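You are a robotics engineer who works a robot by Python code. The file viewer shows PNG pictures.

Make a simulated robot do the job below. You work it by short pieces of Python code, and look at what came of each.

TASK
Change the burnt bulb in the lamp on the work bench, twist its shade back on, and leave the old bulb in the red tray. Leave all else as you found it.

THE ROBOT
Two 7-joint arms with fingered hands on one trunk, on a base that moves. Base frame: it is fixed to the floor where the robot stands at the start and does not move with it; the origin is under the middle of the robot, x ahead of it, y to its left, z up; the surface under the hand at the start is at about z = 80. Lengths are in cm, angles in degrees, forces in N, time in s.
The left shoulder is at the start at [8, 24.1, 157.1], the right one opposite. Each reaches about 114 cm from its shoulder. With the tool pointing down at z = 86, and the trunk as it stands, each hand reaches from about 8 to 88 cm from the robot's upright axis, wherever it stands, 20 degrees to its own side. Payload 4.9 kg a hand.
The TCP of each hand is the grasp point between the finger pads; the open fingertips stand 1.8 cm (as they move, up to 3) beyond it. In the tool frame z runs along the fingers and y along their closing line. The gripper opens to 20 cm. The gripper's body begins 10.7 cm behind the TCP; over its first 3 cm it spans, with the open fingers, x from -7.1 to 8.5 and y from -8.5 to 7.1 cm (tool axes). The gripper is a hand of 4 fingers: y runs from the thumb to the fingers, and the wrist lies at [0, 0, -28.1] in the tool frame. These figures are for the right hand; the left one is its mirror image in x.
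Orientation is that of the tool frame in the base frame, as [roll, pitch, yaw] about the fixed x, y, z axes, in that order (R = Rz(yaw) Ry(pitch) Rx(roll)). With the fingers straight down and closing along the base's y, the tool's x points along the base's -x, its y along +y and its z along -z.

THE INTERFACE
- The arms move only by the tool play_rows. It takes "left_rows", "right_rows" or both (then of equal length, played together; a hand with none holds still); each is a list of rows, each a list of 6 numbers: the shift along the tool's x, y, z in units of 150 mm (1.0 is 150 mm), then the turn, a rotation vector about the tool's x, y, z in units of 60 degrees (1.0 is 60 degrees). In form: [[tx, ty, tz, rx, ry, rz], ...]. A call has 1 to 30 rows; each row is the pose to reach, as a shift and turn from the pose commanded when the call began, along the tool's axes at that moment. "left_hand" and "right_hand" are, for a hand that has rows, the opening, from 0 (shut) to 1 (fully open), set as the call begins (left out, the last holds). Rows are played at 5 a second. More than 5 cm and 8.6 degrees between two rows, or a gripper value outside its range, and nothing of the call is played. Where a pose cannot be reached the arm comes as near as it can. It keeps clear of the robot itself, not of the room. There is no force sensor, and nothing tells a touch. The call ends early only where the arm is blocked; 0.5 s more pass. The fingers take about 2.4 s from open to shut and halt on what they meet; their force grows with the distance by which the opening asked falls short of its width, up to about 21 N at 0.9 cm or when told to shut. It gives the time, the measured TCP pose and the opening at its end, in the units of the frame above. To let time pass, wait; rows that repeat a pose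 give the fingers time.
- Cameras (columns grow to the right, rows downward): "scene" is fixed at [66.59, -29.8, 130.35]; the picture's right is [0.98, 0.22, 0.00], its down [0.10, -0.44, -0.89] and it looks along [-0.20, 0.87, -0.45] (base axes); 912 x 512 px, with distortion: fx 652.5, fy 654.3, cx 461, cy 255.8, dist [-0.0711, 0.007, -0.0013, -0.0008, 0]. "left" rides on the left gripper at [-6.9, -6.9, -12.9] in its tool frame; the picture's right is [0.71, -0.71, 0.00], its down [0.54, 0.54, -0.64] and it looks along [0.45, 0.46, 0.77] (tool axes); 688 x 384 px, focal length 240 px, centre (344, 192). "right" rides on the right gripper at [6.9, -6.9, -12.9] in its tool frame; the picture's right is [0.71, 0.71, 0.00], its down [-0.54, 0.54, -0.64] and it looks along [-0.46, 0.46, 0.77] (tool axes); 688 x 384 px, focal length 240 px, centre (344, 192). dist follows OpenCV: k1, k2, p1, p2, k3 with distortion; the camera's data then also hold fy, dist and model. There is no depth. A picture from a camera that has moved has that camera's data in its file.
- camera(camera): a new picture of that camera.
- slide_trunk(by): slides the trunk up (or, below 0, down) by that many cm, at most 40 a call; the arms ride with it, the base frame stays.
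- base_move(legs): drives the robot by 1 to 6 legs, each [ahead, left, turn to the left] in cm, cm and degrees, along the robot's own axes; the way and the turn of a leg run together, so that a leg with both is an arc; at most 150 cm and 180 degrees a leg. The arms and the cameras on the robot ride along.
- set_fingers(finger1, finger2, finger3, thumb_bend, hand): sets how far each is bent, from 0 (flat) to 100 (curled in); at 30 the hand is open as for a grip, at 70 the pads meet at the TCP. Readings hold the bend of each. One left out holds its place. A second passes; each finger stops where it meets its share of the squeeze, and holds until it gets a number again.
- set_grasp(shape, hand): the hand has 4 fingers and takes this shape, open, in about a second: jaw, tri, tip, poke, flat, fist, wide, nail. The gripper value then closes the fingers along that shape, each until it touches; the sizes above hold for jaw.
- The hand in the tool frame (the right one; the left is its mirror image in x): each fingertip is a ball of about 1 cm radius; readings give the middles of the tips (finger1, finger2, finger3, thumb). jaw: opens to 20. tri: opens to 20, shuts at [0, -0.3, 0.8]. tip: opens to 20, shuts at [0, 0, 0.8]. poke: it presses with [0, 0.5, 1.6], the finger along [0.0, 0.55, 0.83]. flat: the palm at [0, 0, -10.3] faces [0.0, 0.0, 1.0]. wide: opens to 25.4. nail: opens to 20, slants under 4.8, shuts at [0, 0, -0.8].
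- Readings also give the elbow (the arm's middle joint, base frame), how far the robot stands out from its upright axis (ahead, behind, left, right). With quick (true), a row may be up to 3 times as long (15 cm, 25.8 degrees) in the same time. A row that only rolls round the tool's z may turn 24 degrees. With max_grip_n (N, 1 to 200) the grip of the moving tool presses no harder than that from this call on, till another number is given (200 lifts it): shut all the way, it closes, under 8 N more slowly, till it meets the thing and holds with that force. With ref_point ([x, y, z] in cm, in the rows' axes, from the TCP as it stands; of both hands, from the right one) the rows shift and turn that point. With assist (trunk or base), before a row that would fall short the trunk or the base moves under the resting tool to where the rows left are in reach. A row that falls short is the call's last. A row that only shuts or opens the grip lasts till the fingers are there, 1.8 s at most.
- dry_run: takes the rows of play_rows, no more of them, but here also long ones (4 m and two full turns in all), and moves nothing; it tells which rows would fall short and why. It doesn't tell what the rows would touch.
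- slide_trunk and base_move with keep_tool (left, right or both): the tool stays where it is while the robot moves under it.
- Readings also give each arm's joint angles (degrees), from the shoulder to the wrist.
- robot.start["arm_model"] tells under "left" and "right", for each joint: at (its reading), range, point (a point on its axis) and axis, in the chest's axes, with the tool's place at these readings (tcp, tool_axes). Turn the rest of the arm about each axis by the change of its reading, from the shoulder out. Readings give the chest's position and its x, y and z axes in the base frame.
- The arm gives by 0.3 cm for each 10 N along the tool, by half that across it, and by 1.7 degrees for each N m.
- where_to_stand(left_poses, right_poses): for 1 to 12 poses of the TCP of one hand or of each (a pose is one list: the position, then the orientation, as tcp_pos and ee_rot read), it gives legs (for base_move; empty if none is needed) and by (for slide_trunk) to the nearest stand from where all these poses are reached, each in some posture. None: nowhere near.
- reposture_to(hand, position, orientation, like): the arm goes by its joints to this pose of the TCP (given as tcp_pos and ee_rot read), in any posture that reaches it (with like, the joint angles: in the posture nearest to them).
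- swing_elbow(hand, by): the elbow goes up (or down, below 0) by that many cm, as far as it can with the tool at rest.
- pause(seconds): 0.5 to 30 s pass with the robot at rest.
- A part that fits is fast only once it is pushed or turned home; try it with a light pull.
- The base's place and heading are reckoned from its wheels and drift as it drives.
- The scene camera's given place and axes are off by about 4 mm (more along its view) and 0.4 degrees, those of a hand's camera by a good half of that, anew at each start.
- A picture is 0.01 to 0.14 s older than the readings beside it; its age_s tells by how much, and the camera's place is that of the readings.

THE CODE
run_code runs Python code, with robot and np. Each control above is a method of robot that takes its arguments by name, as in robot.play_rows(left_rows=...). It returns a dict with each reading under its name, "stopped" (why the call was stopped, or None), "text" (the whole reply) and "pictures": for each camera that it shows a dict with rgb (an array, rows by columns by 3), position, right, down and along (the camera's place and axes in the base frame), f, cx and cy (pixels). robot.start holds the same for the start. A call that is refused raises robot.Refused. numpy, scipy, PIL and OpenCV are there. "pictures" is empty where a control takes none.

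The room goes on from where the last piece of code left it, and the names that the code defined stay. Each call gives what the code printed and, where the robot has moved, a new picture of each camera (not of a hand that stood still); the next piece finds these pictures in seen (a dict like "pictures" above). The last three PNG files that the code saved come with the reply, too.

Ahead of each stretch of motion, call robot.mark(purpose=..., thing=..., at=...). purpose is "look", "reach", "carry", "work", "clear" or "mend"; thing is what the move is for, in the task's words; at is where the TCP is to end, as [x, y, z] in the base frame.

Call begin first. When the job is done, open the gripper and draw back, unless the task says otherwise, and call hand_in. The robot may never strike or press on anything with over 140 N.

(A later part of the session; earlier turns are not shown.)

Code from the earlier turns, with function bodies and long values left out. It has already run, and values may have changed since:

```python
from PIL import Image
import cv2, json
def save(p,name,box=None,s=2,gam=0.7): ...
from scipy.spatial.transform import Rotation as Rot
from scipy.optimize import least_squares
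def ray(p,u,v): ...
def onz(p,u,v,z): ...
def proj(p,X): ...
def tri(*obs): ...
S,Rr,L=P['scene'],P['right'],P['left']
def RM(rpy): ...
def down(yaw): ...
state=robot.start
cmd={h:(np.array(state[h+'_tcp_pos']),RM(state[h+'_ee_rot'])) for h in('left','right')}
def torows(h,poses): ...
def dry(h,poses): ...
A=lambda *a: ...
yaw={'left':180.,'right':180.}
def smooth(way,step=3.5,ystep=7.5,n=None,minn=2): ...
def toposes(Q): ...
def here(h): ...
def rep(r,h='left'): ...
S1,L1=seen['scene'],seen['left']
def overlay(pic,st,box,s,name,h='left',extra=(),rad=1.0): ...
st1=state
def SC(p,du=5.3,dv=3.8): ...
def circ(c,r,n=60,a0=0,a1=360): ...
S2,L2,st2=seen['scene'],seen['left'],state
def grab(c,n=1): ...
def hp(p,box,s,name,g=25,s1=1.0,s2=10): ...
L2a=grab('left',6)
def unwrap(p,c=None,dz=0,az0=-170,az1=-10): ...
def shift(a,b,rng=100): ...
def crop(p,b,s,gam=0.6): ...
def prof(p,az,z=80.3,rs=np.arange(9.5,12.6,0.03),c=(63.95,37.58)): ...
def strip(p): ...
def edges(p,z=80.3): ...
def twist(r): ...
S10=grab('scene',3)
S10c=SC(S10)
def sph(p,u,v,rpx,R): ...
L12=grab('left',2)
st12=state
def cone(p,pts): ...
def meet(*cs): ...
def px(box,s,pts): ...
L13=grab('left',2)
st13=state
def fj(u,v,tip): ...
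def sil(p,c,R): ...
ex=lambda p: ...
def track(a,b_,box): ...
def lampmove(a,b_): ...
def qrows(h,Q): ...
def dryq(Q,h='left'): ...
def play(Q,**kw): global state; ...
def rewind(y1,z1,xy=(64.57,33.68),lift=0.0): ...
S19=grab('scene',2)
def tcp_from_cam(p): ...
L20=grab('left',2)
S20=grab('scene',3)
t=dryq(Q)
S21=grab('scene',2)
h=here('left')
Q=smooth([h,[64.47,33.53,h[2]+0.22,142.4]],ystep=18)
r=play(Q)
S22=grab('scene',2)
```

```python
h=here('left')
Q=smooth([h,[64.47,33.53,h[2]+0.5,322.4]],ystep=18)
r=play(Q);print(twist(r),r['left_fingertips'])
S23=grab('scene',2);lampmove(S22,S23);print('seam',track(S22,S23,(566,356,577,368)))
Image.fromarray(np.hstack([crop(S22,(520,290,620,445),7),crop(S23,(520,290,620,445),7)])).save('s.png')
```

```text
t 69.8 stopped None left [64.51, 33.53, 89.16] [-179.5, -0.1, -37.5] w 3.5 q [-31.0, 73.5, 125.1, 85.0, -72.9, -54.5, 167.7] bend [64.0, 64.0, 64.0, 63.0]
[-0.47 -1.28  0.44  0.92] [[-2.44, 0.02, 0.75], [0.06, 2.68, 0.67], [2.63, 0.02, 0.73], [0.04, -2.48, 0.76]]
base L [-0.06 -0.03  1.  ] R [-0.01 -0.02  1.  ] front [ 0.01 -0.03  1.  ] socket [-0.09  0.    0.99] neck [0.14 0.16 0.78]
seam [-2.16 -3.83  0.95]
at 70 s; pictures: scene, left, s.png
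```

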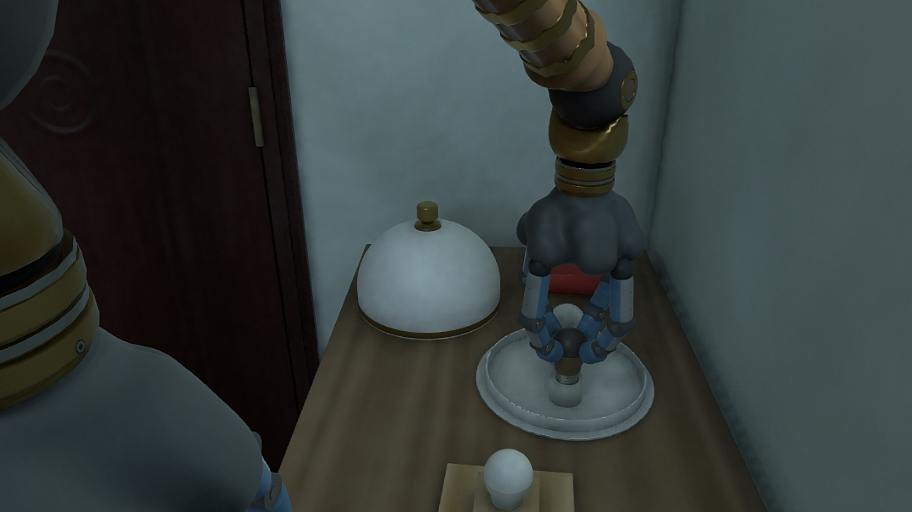

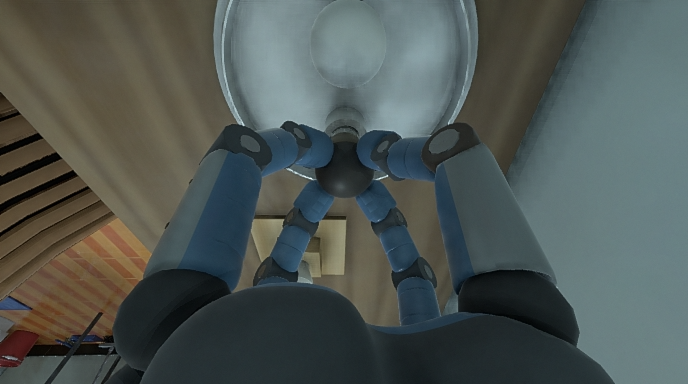

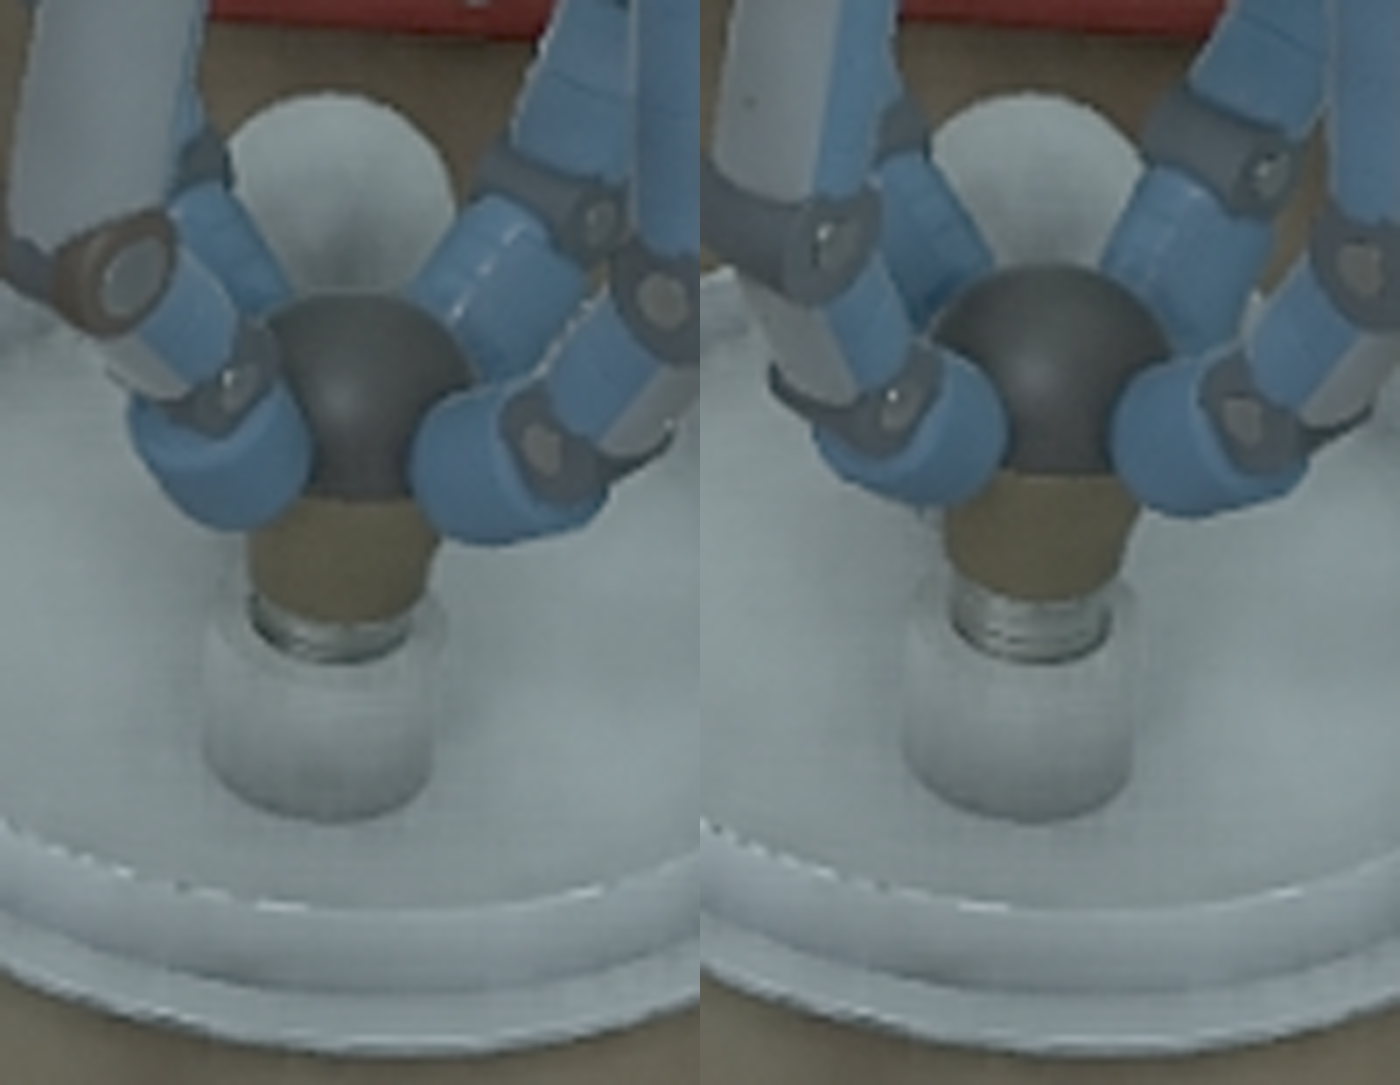

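```python
def rect(c,ang,hx,hy,z,rr=1.0):
    pts=[]
    for sx,sy,a0 in[(1,1,0),(-1,1,90),(-1,-1,180),(1,-1,270)]:
        for t in np.radians(np.linspace(a0,a0+90,6)): pts.append([sx*(hx-rr)+rr*np.cos(t),sy*(hy-rr)+rr*np.sin(t)])
    pts=np.array(pts+pts[:1]);a=np.radians(ang);Rm=np.array([[np.cos(a),-np.sin(a)],[np.sin(a),np.cos(a)]])
    return np.c_[pts@Rm.T+c,np.full(len(pts),z)]
def redmask(p):
    im=p['rgb'].astype(float);return (im[...,0]>1.45*im[...,1])&(im[...,0]>1.45*im[...,2])&(im[...,0]>30)
def hullpts(p,box):
    m=redmask(p).astype(np.uint8);mm=np.zeros_like(m);mm[box[1]:box[3],box[0]:box[2]]=m[box[1]:box[3],box[0]:box[2]]
    cs,_=cv2.findContours(mm,cv2.RETR_EXTERNAL,cv2.CHAIN_APPROX_NONE);c=max(cs,key=cv2.contourArea);return c[:,0,:].astype(float)+0.5
views=[(S10c,hullpts(S10,(530,228,615,300))),(L1,hullpts(L1,(485,10,660,120)))]
views[1]=(L1,np.array([q for q in views[1][1] if not(q[0]<550 and q[1]>90)]))
def res(q):
    M=np.vstack([rect(q[:2],q[2],q[3],q[4],q[5]),rect(q[:2],q[2],q[3],q[4],80.1)]);o=[]
    for p,c in views:
        H=cv2.convexHull(proj(p,M).astype(np.float32));o+=[cv2.pointPolygonTest(H,(float(u),float(v)),True)-0.4 for u,v in c]
    return np.array(o)
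f=least_squares(res,[62.5,63.8,10,5,7,84.2],diff_step=1e-3,loss='soft_l1');print(f.x,np.abs(f.fun).mean());T=f.x
ex=[rect(T[:2],T[2],T[3],T[4],T[5]),rect(T[:2],T[2],T[3],T[4],80.1)]
overlay(S10c,st13,(520,220,630,310),9,'s.png',extra=ex);overlay(L1,st1,(470,0,688,160),5,'l.png',extra=ex)
print('wall foot',[onz(S10c,u,v,80) for u,v in[(648,250),(700,360),(770,511),(520,247)]])
```

```text
[62.65 64.91  7.74  4.7   6.26 84.45] 1.1610475162986036
wall foot [array([75.14, 78.6 , 80.  ]), array([81.25, 45.77, 80.  ]), array([85.97, 20.58, 80.  ]), array([52.69, 74.76, 80.  ])]
at 70 s; pictures: s.png, l.png
```

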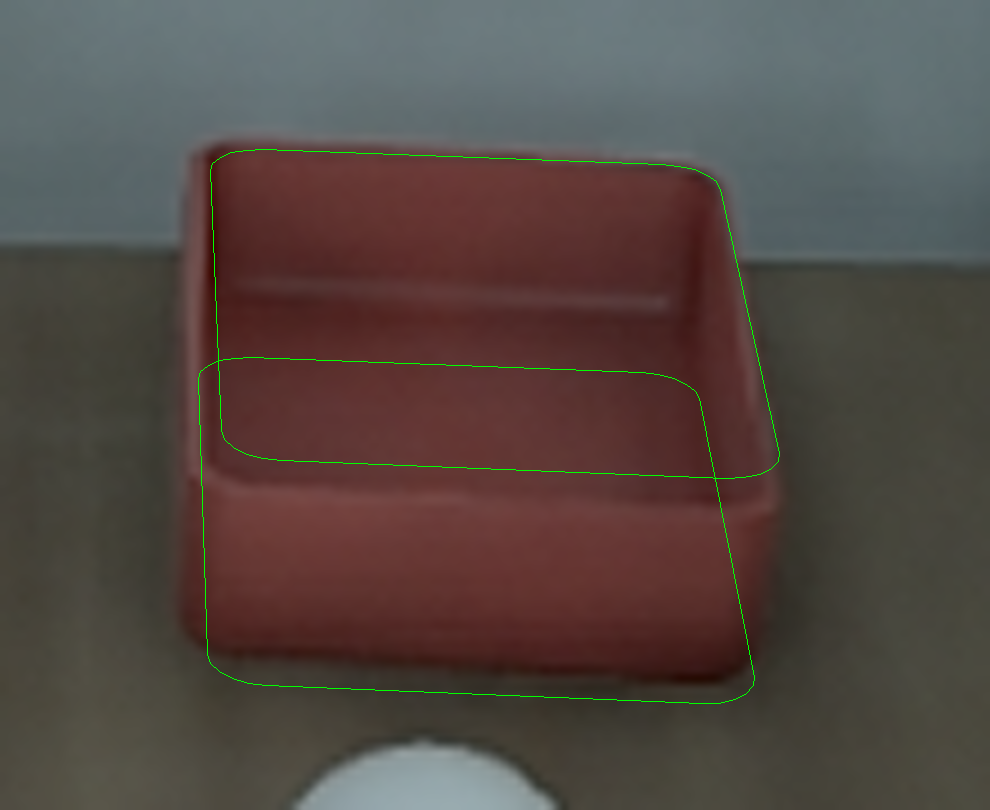

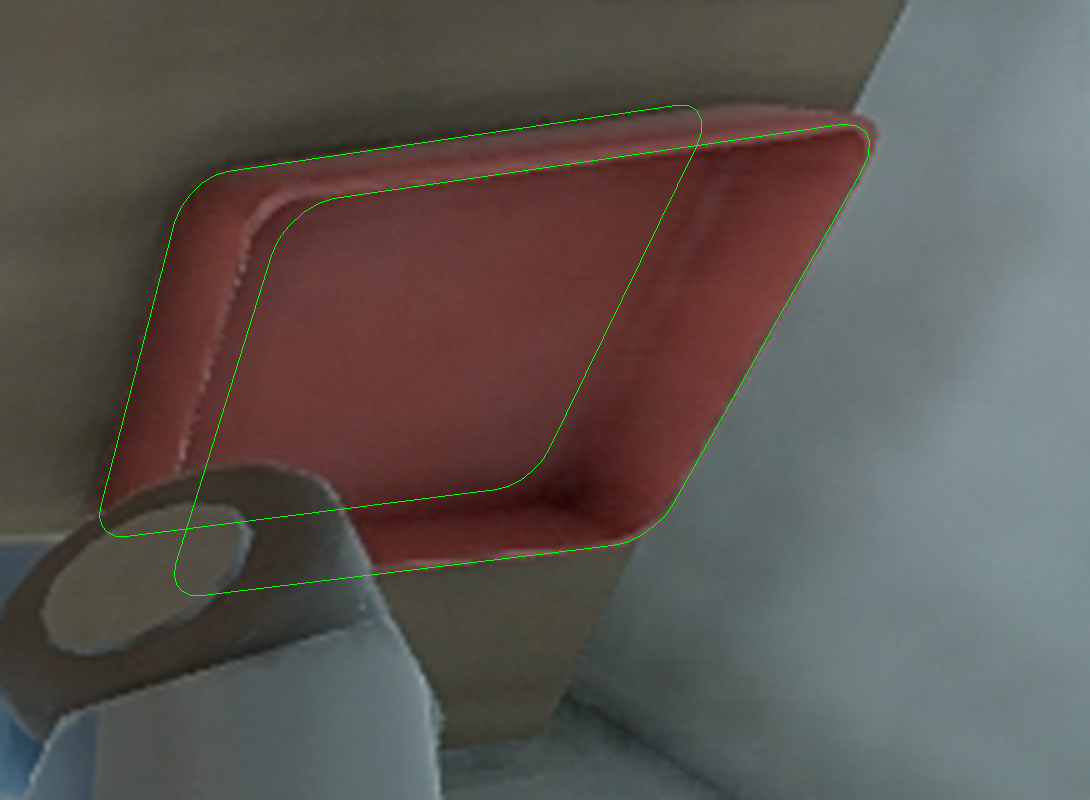

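```python
h=here('left')
Q=smooth([h,[64.47,33.53,92.3,322.4],[64.3,36,97.2,305],[63.5,50,97.5,265],[62.7,63.5,91.5,233]],step=2.6,ystep=7.5)
print(len(Q),dryq(Q));print(Q)
robot.mark(purpose='carry',thing='burnt bulb',at=[62.7,63.5,91.7])
r=play(Q);print(r['left_fingertips'],r['left_elbow'])
S24=grab('scene',2);L24=grab('left',2);st24=state
ex=[rect([62.5,65],8,4.9,6.8,84),rect([62.5,65],8,4.9,6.8,80.2)]
overlay(SC(S24),state,(510,170,630,310),8,'s.png',extra=ex);overlay(L24,state,(220,20,470,250),5,'l.png',extra=ex)
```

```text
18 every row is in reach
[[ 64.47  33.53  90.05 322.4 ]
 [ 64.47  33.53  92.25 322.4 ]
 [ 64.44  34.    94.56 318.61]
 [ 64.36  35.11  96.6  310.43]
 [ 64.27  36.4   97.23 303.06]
 [ 64.17  38.12  97.32 296.44]
 [ 64.05  40.3   97.39 289.73]
 [ 63.91  42.76  97.44 283.07]
 [ 63.76  45.34  97.48 276.57]
 [ 63.62  47.86  97.49 270.38]
 [ 63.49  50.15  97.5  264.61]
 [ 63.37  52.28  97.28 259.17]
 [ 63.24  54.39  96.72 253.91]
 [ 63.12  56.46  95.87 248.85]
 [ 63.    58.51  94.79 244.01]
 [ 62.88  60.53  93.55 239.42]
 [ 62.76  62.52  92.2  235.07]
 [ 62.7   63.5   91.5  233.  ]]
t 74.5 stopped None left [62.82, 63.41, 91.92] [-179.6, 0.3, -126.8] w 3.5 q [0.2, 65.1, 105.2, 67.0, -70.6, -67.2, 68.6] bend [64.0, 64.0, 64.0, 63.0]
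[[-2.44, 0.02, 0.75], [0.06, 2.68, 0.67], [2.63, 0.02, 0.73], [0.04, -2.48, 0.76]] [48.27, 28.44, 137.35]
at 75 s; pictures: scene, left, s.png, l.png
```

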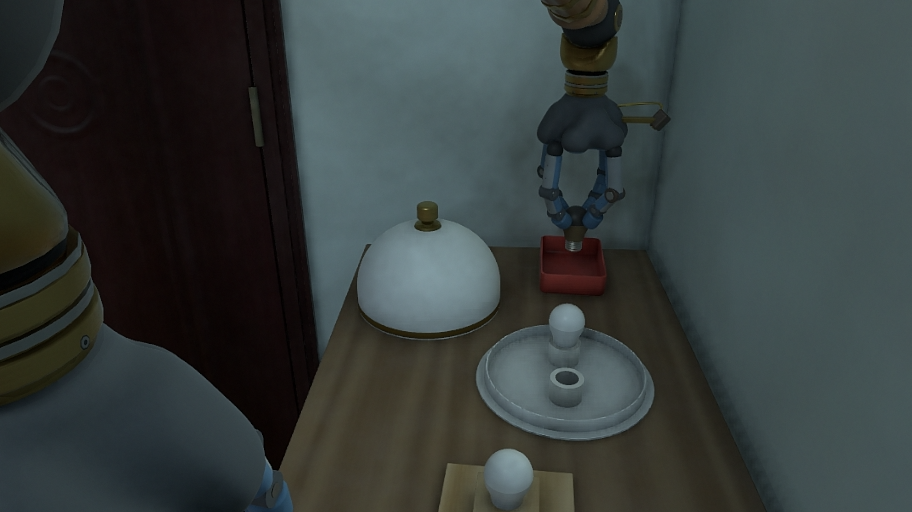

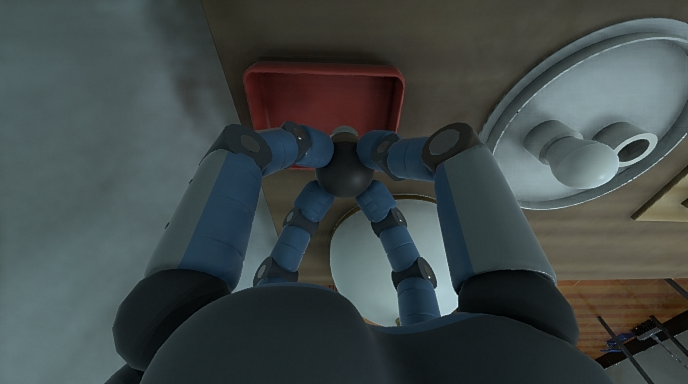

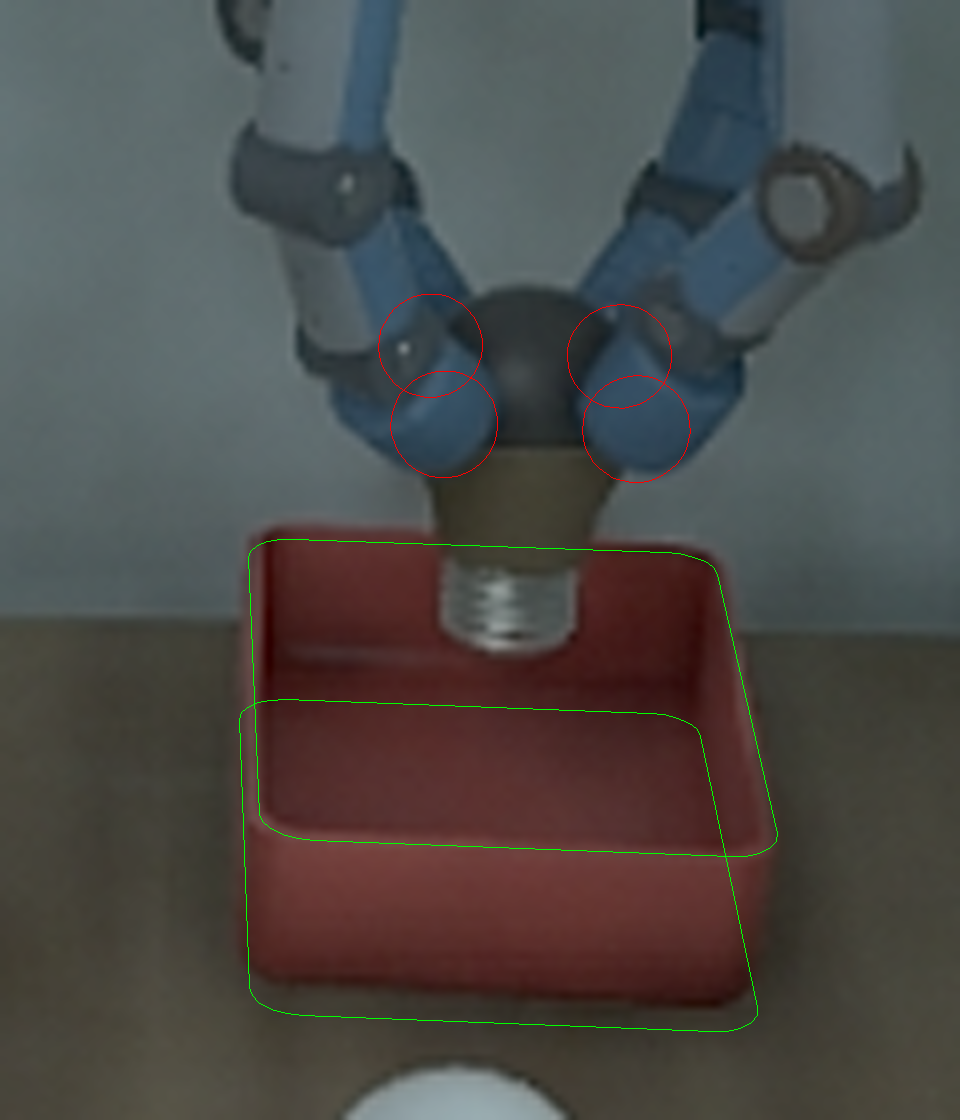

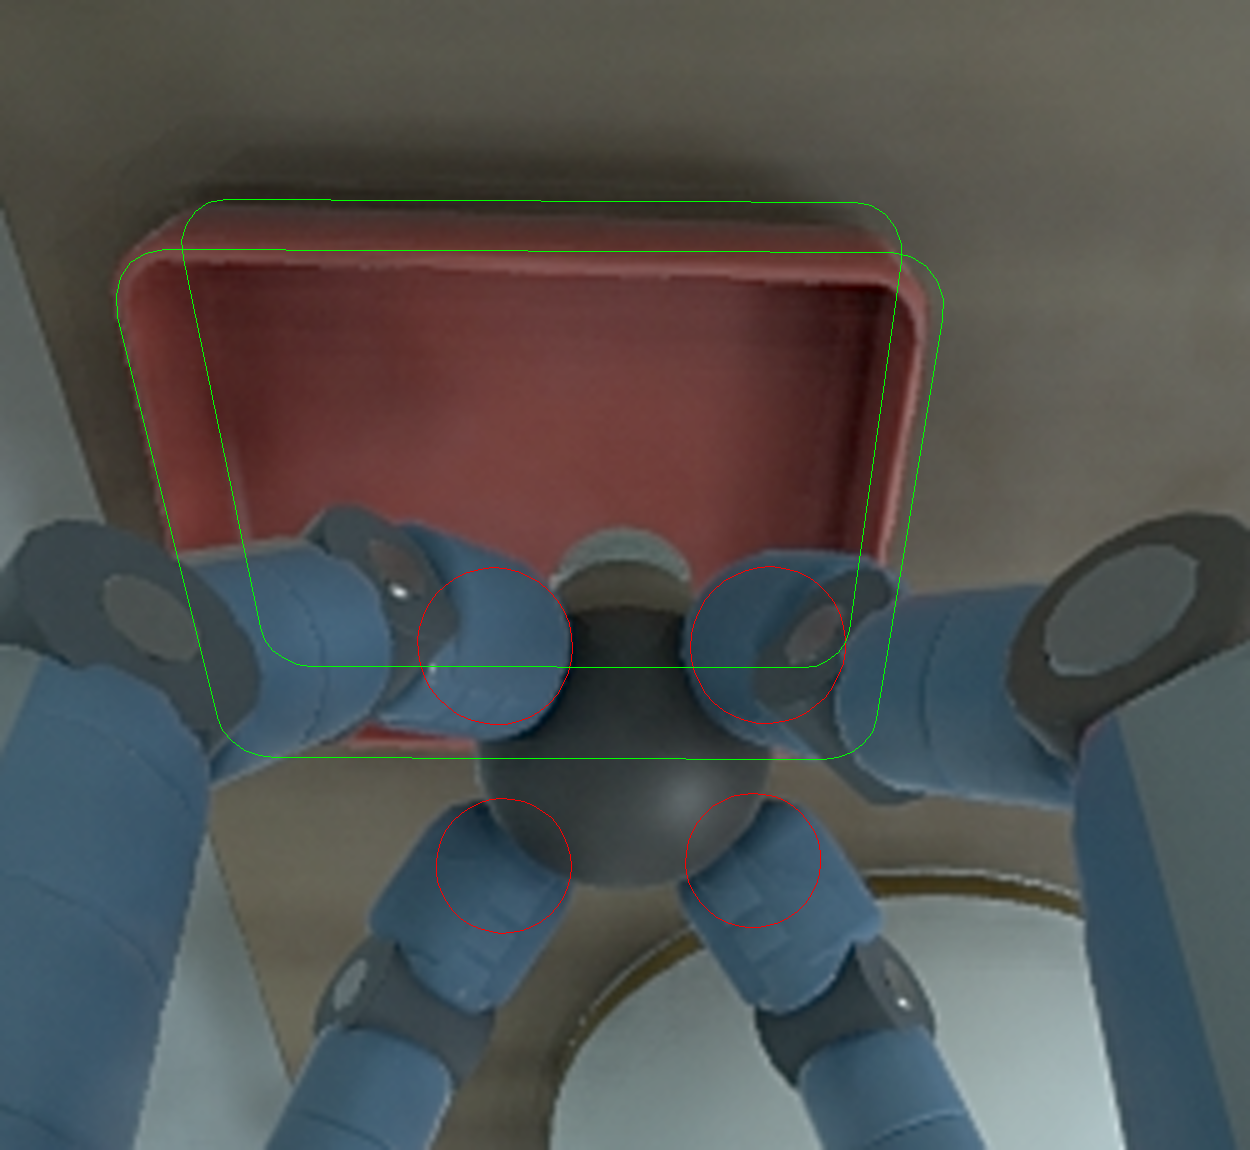

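```python
uT=A(-0.105,0.995,0);aT=A(0.995,0.105,0);Z=A(0,0,1)
def tiltpose(G,th,yw=233):
    R=Rot.from_rotvec(aT*th,degrees=True)*down(yw);return (G-1.2*R.apply([0,0,1]),R)
E=A(62.45,65.1,80.3)+3.5*uT+A(-0.1,0.08,-0.4)
def Gof(phi):
    f=np.radians(phi);return E-uT*(4.7*np.sin(f)-1.3*np.cos(f))+Z*(4.7*np.cos(f)+1.3*np.sin(f))
def playp(poses,**kw):
    global state
    r=robot.play_rows(left_rows=torows('left',poses),**kw);state=r;cmd['left']=poses[-1];rep(r)
    if r['stopped'] or 'short' in r['text']: print(r['text'])
    return r
G0=cmd['left'][0]-1.2*Z;G1=Gof(28)
ss=[0.12,0.35,0.6,0.8,0.93,1.0];ts=[0.2,0.47,0.74,0.93,1,1]
poses=[tiltpose(np.r_[G0[:2]+(G1[:2]-G0[:2])*t,G0[2]+(G1[2]-G0[2])*s],28*t) for s,t in zip(ss,ts)]
arc=[tiltpose(Gof(ph)-Z*dz,th) for ph,th,dz in[(31,26,0.15),(37,21,0.25),(44,15,0.25),(51,9,0.25),(58,4,0.25),(64,1,0.2),(67,0,0.15)]]
print(dry('left',poses+arc));print(np.array([p for p,R in poses+arc]))
robot.mark(purpose='carry',thing='burnt bulb',at=[62.5,64.8,84.4])
r=playp(poses)
S25=grab('scene',2);L25=grab('left',2)
save(S25,'s.png',(510,190,630,310),8,0.6);save(L25,'l.png',(220,20,470,250),5,0.6)
```

```text
every row is in reach
left fingertips at the last pose, as now bent (base frame): [[63.9, 66.9, 83.6], [60.3, 66.4, 83.6], [60.8, 62.8, 83.6], [64.4, 63.4, 83.6]]
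[[62.59 64.21 90.82]
 [62.44 65.16 89.49]
 [62.3  66.12 88.04]
 [62.19 66.8  86.87]
 [62.15 67.05 86.11]
 [62.15 67.05 85.72]
 [62.17 66.84 85.53]
 [62.22 66.45 85.31]
 [62.26 66.04 85.09]
 [62.3  65.66 84.8 ]
 [62.34 65.3  84.44]
 [62.37 65.01 84.13]
 [62.38 64.86 83.98]]
t 76.1 stopped None left [62.27, 66.96, 86.53] [159.7, 20.3, -130.5] w 3.55 q [-9.8, 52.1, 98.3, 63.1, -78.7, -45.4, 92.4] bend [64.0, 64.0, 64.0, 63.0]
at 76 s; pictures: scene, left, s.png, l.png
```

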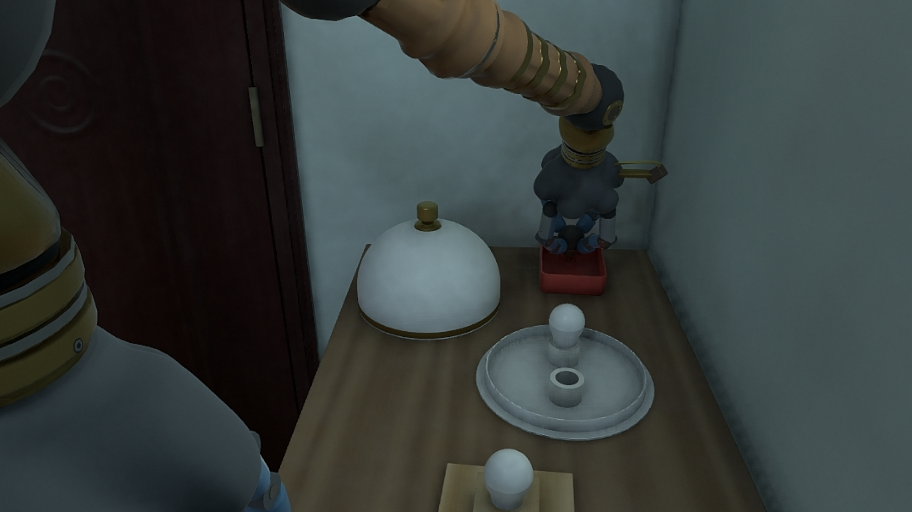

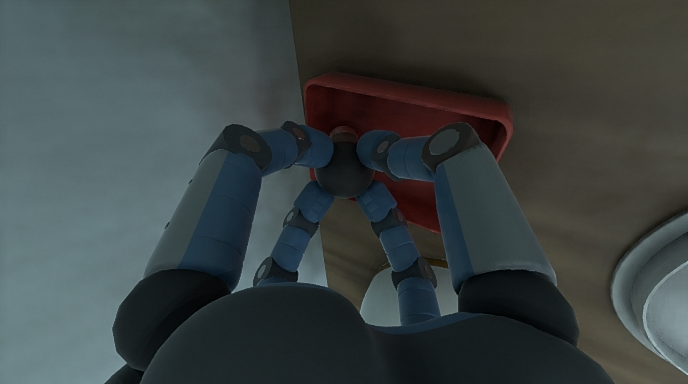

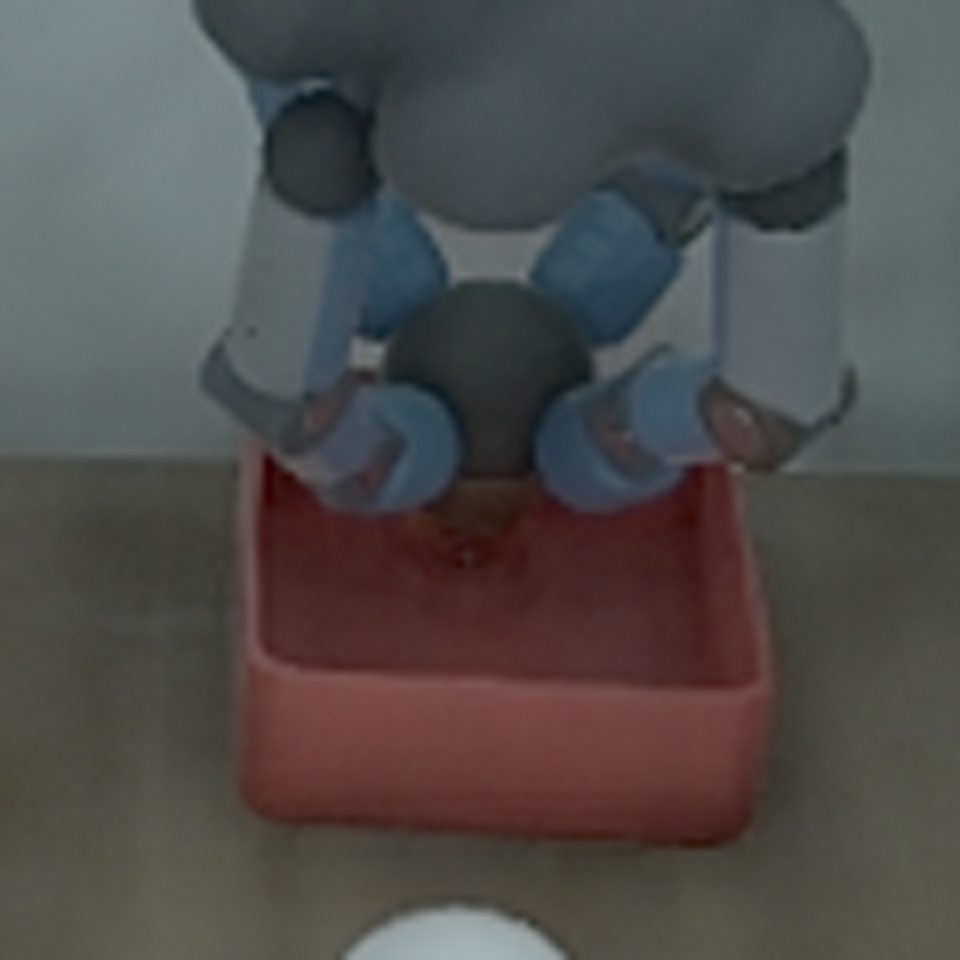

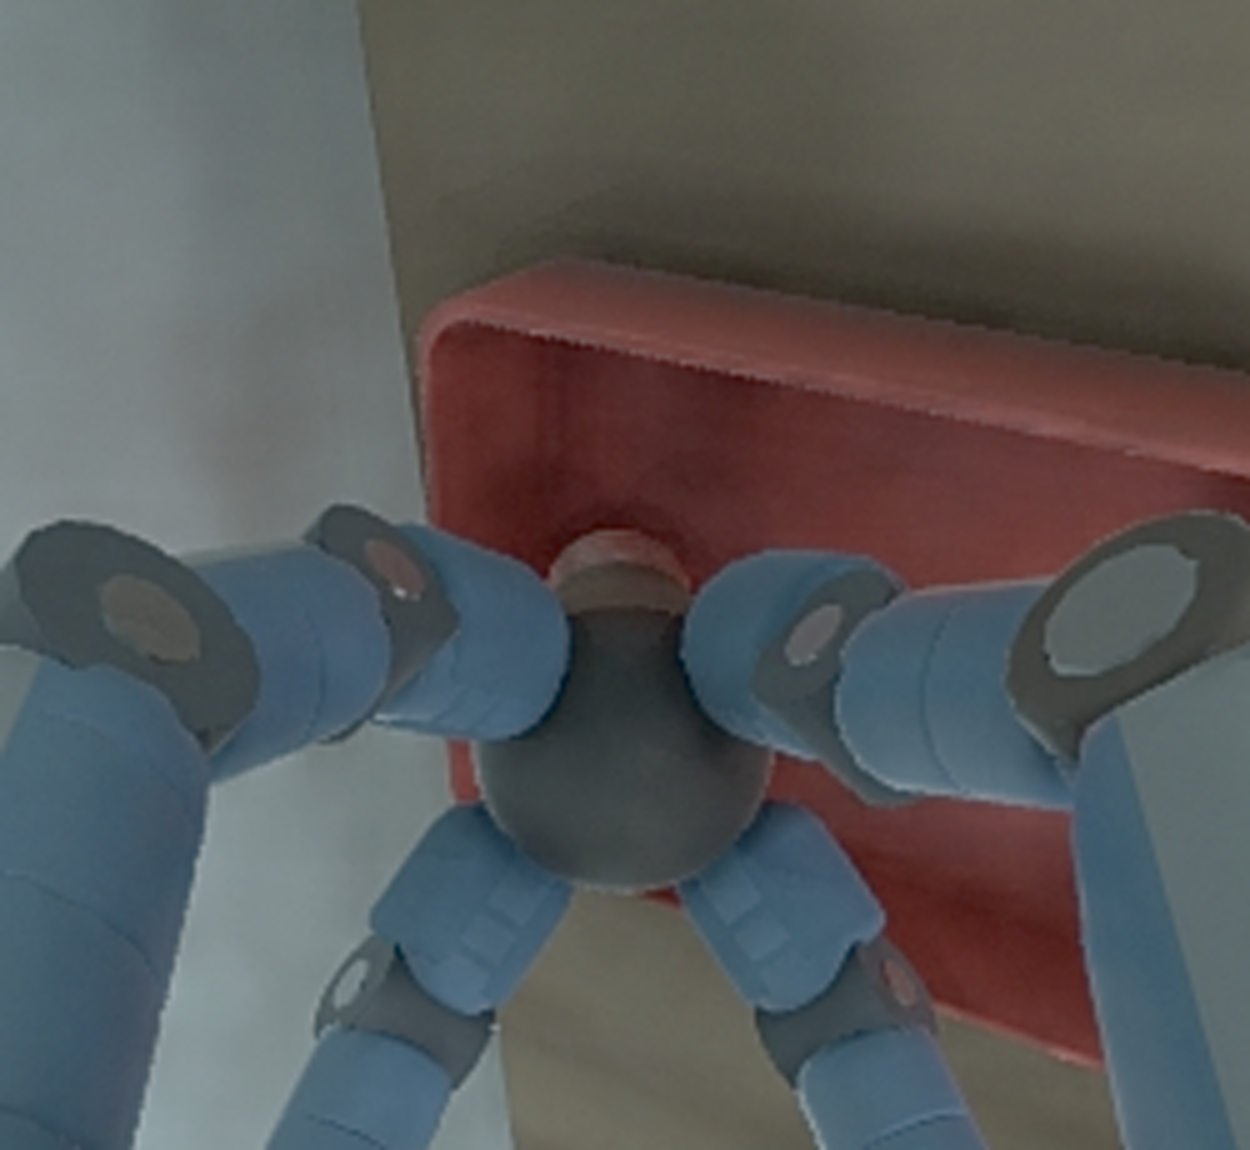

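```python
arc=[tiltpose(Gof(ph)+Z*dz,th) for ph,th,dz in[(29,27.5,0.2),(32,26,0.15),(38,21,0.1),(45,15,0.05),(52,9,0.0),(59,4,0.0),(64.5,1,0.0),(67,0,0.0)]]
r=playp(arc,left_hand=0.0,max_grip_n=3)
S26=grab('scene',2);L26=grab('left',2)
save(S26,'s.png',(510,190,630,310),8,0.6);save(L26,'l.png',(220,20,470,250),5,0.6)
print('tray',track(S10,S26,(535,275,612,300)))
```

```text
t 78.1 stopped None left [62.43, 65.11, 85.11] [179.4, 0.6, -127.0] w 3.6 q [6.9, 59.7, 103.7, 53.3, -71.7, -61.4, 74.6] bend [63.0, 63.0, 66.0, 63.0]
tray [0.09 0.34 0.98]
at 78 s; pictures: scene, left, s.png, l.png
```

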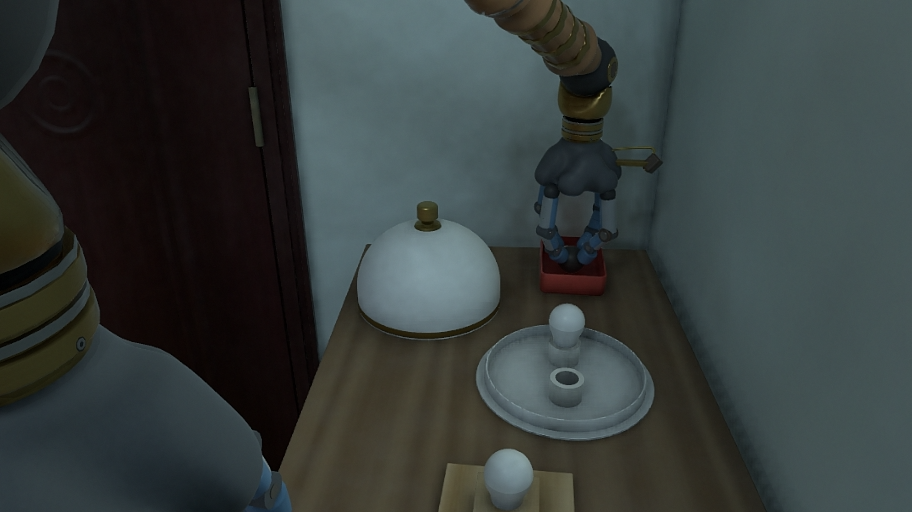

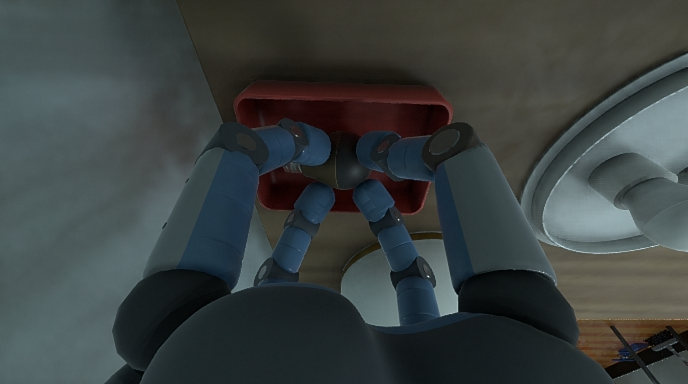

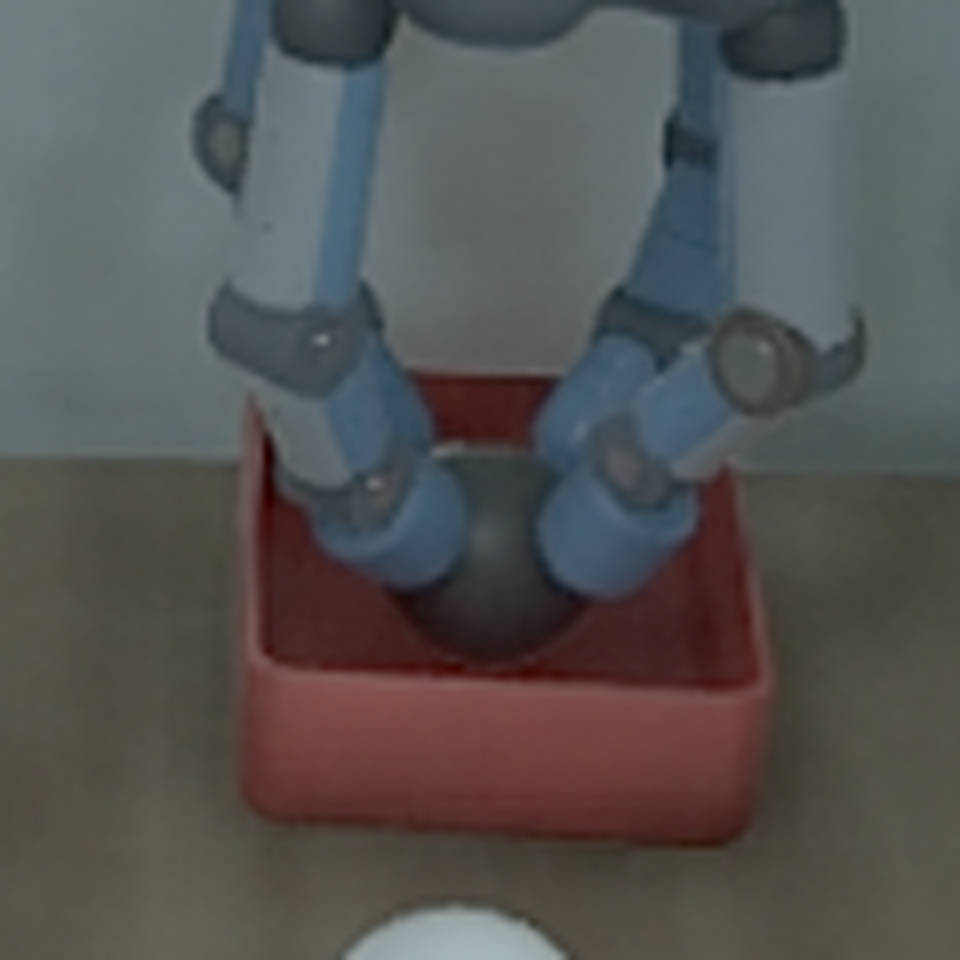

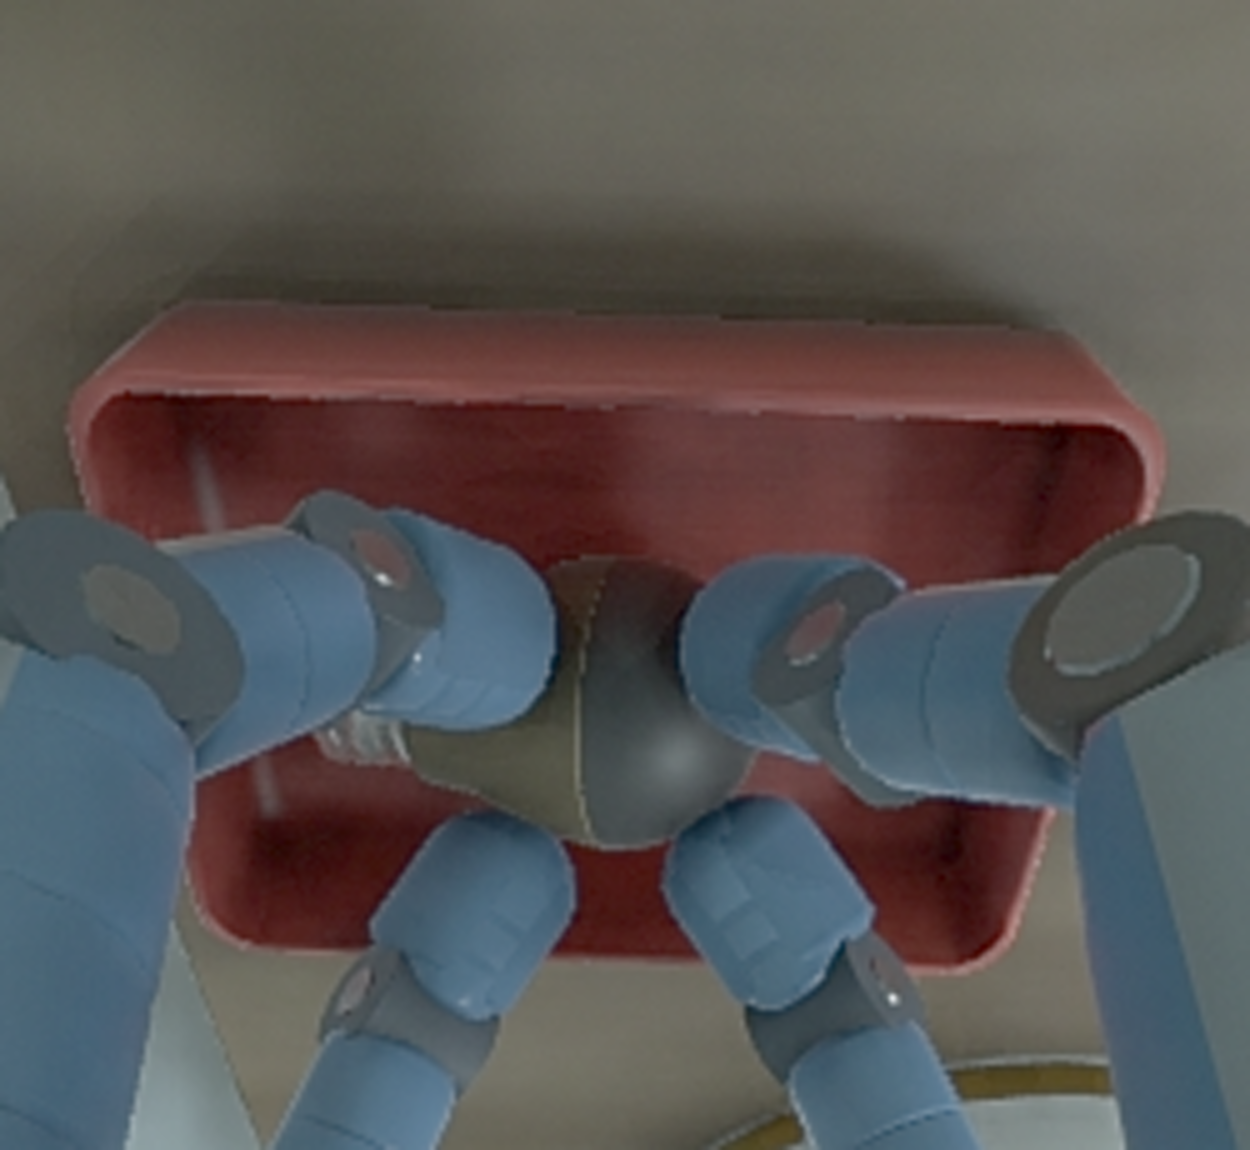

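```python
yaw['left']=233.
h=here('left')
Q1=smooth([h,[h[0],h[1],88.5,233]],n=3)
Q=smooth([list(Q1[-1]),[62.4,62,93,233],[62,48,95,233],[61,22,95,233],[60.7,13.9,92.8,233]],step=3.8)
print(len(Q),dryq(np.vstack([Q1,Q])))
robot.mark(purpose='clear',thing='old bulb',at=[62.4,64.9,88.8])
r=play(Q1,left_hand=0.21)
S27=grab('scene',1);L27=grab('left',1)
save(L27,'l.png',(220,20,470,250),4,0.6)
```

```text
16 every row is in reach
t 79.7 stopped None left [62.43, 64.85, 88.91] [179.9, 0.1, -127.0] w 4.1 q [3.8, 62.9, 104.8, 61.1, -71.4, -65.0, 70.4] bend [62.0, 62.0, 62.0, 62.0]
at 80 s; pictures: scene, left, l.png
```

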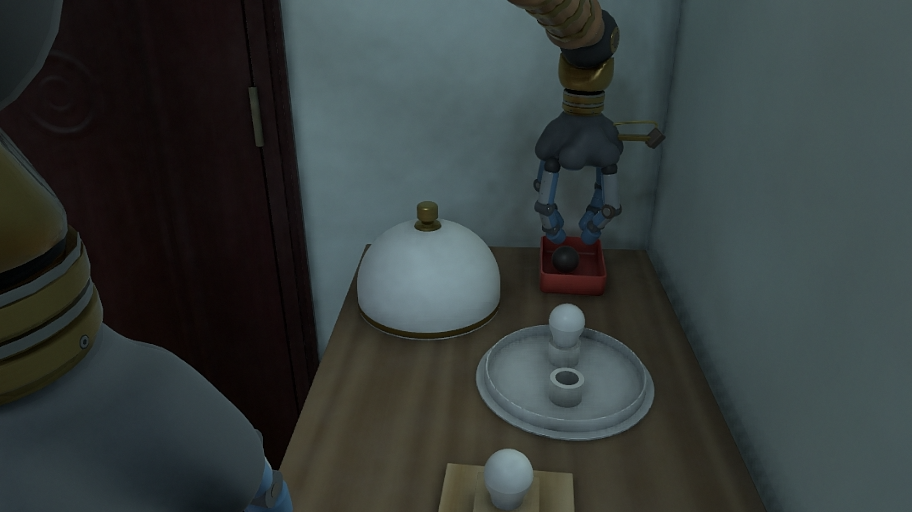

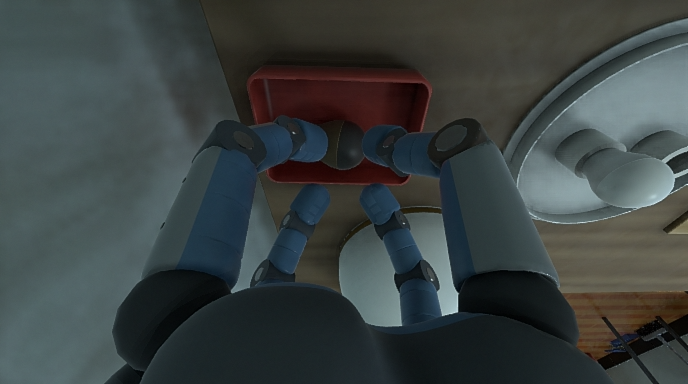

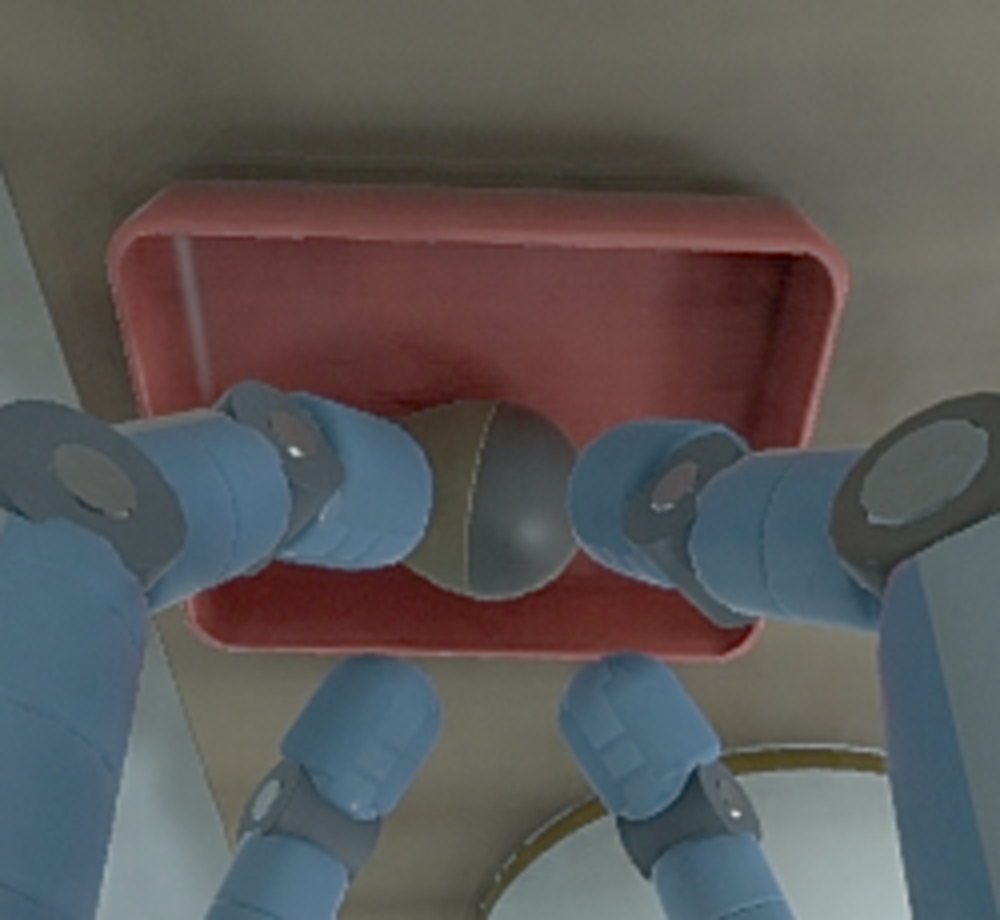

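```python
robot.mark(purpose='reach',thing='new bulb',at=[60.7,13.9,93])
r=play(Q,left_hand=0.3);print(r['left_elbow'],r['right_elbow'],r['right_tcp_pos'])
S28=grab('scene',2);L28=grab('left',2);st28=state
overlay(SC(S28),state,(430,330,600,512),6,'s.png');overlay(L28,state,(260,40,430,230),6,'l.png')
```

```text
t 84.1 stopped None left [60.79, 13.67, 92.95] [179.8, 0.1, -127.0] w 5.95 q [-56.0, 76.4, 124.5, 95.3, -70.4, -58.0, 93.8] bend [58.0, 58.0, 58.0, 58.0]
[34.64, -9.57, 144.55] [22.46, -48.97, 122.46] [49.98, -18.09, 101.94]
at 84 s; pictures: scene, left, s.png, l.png
```

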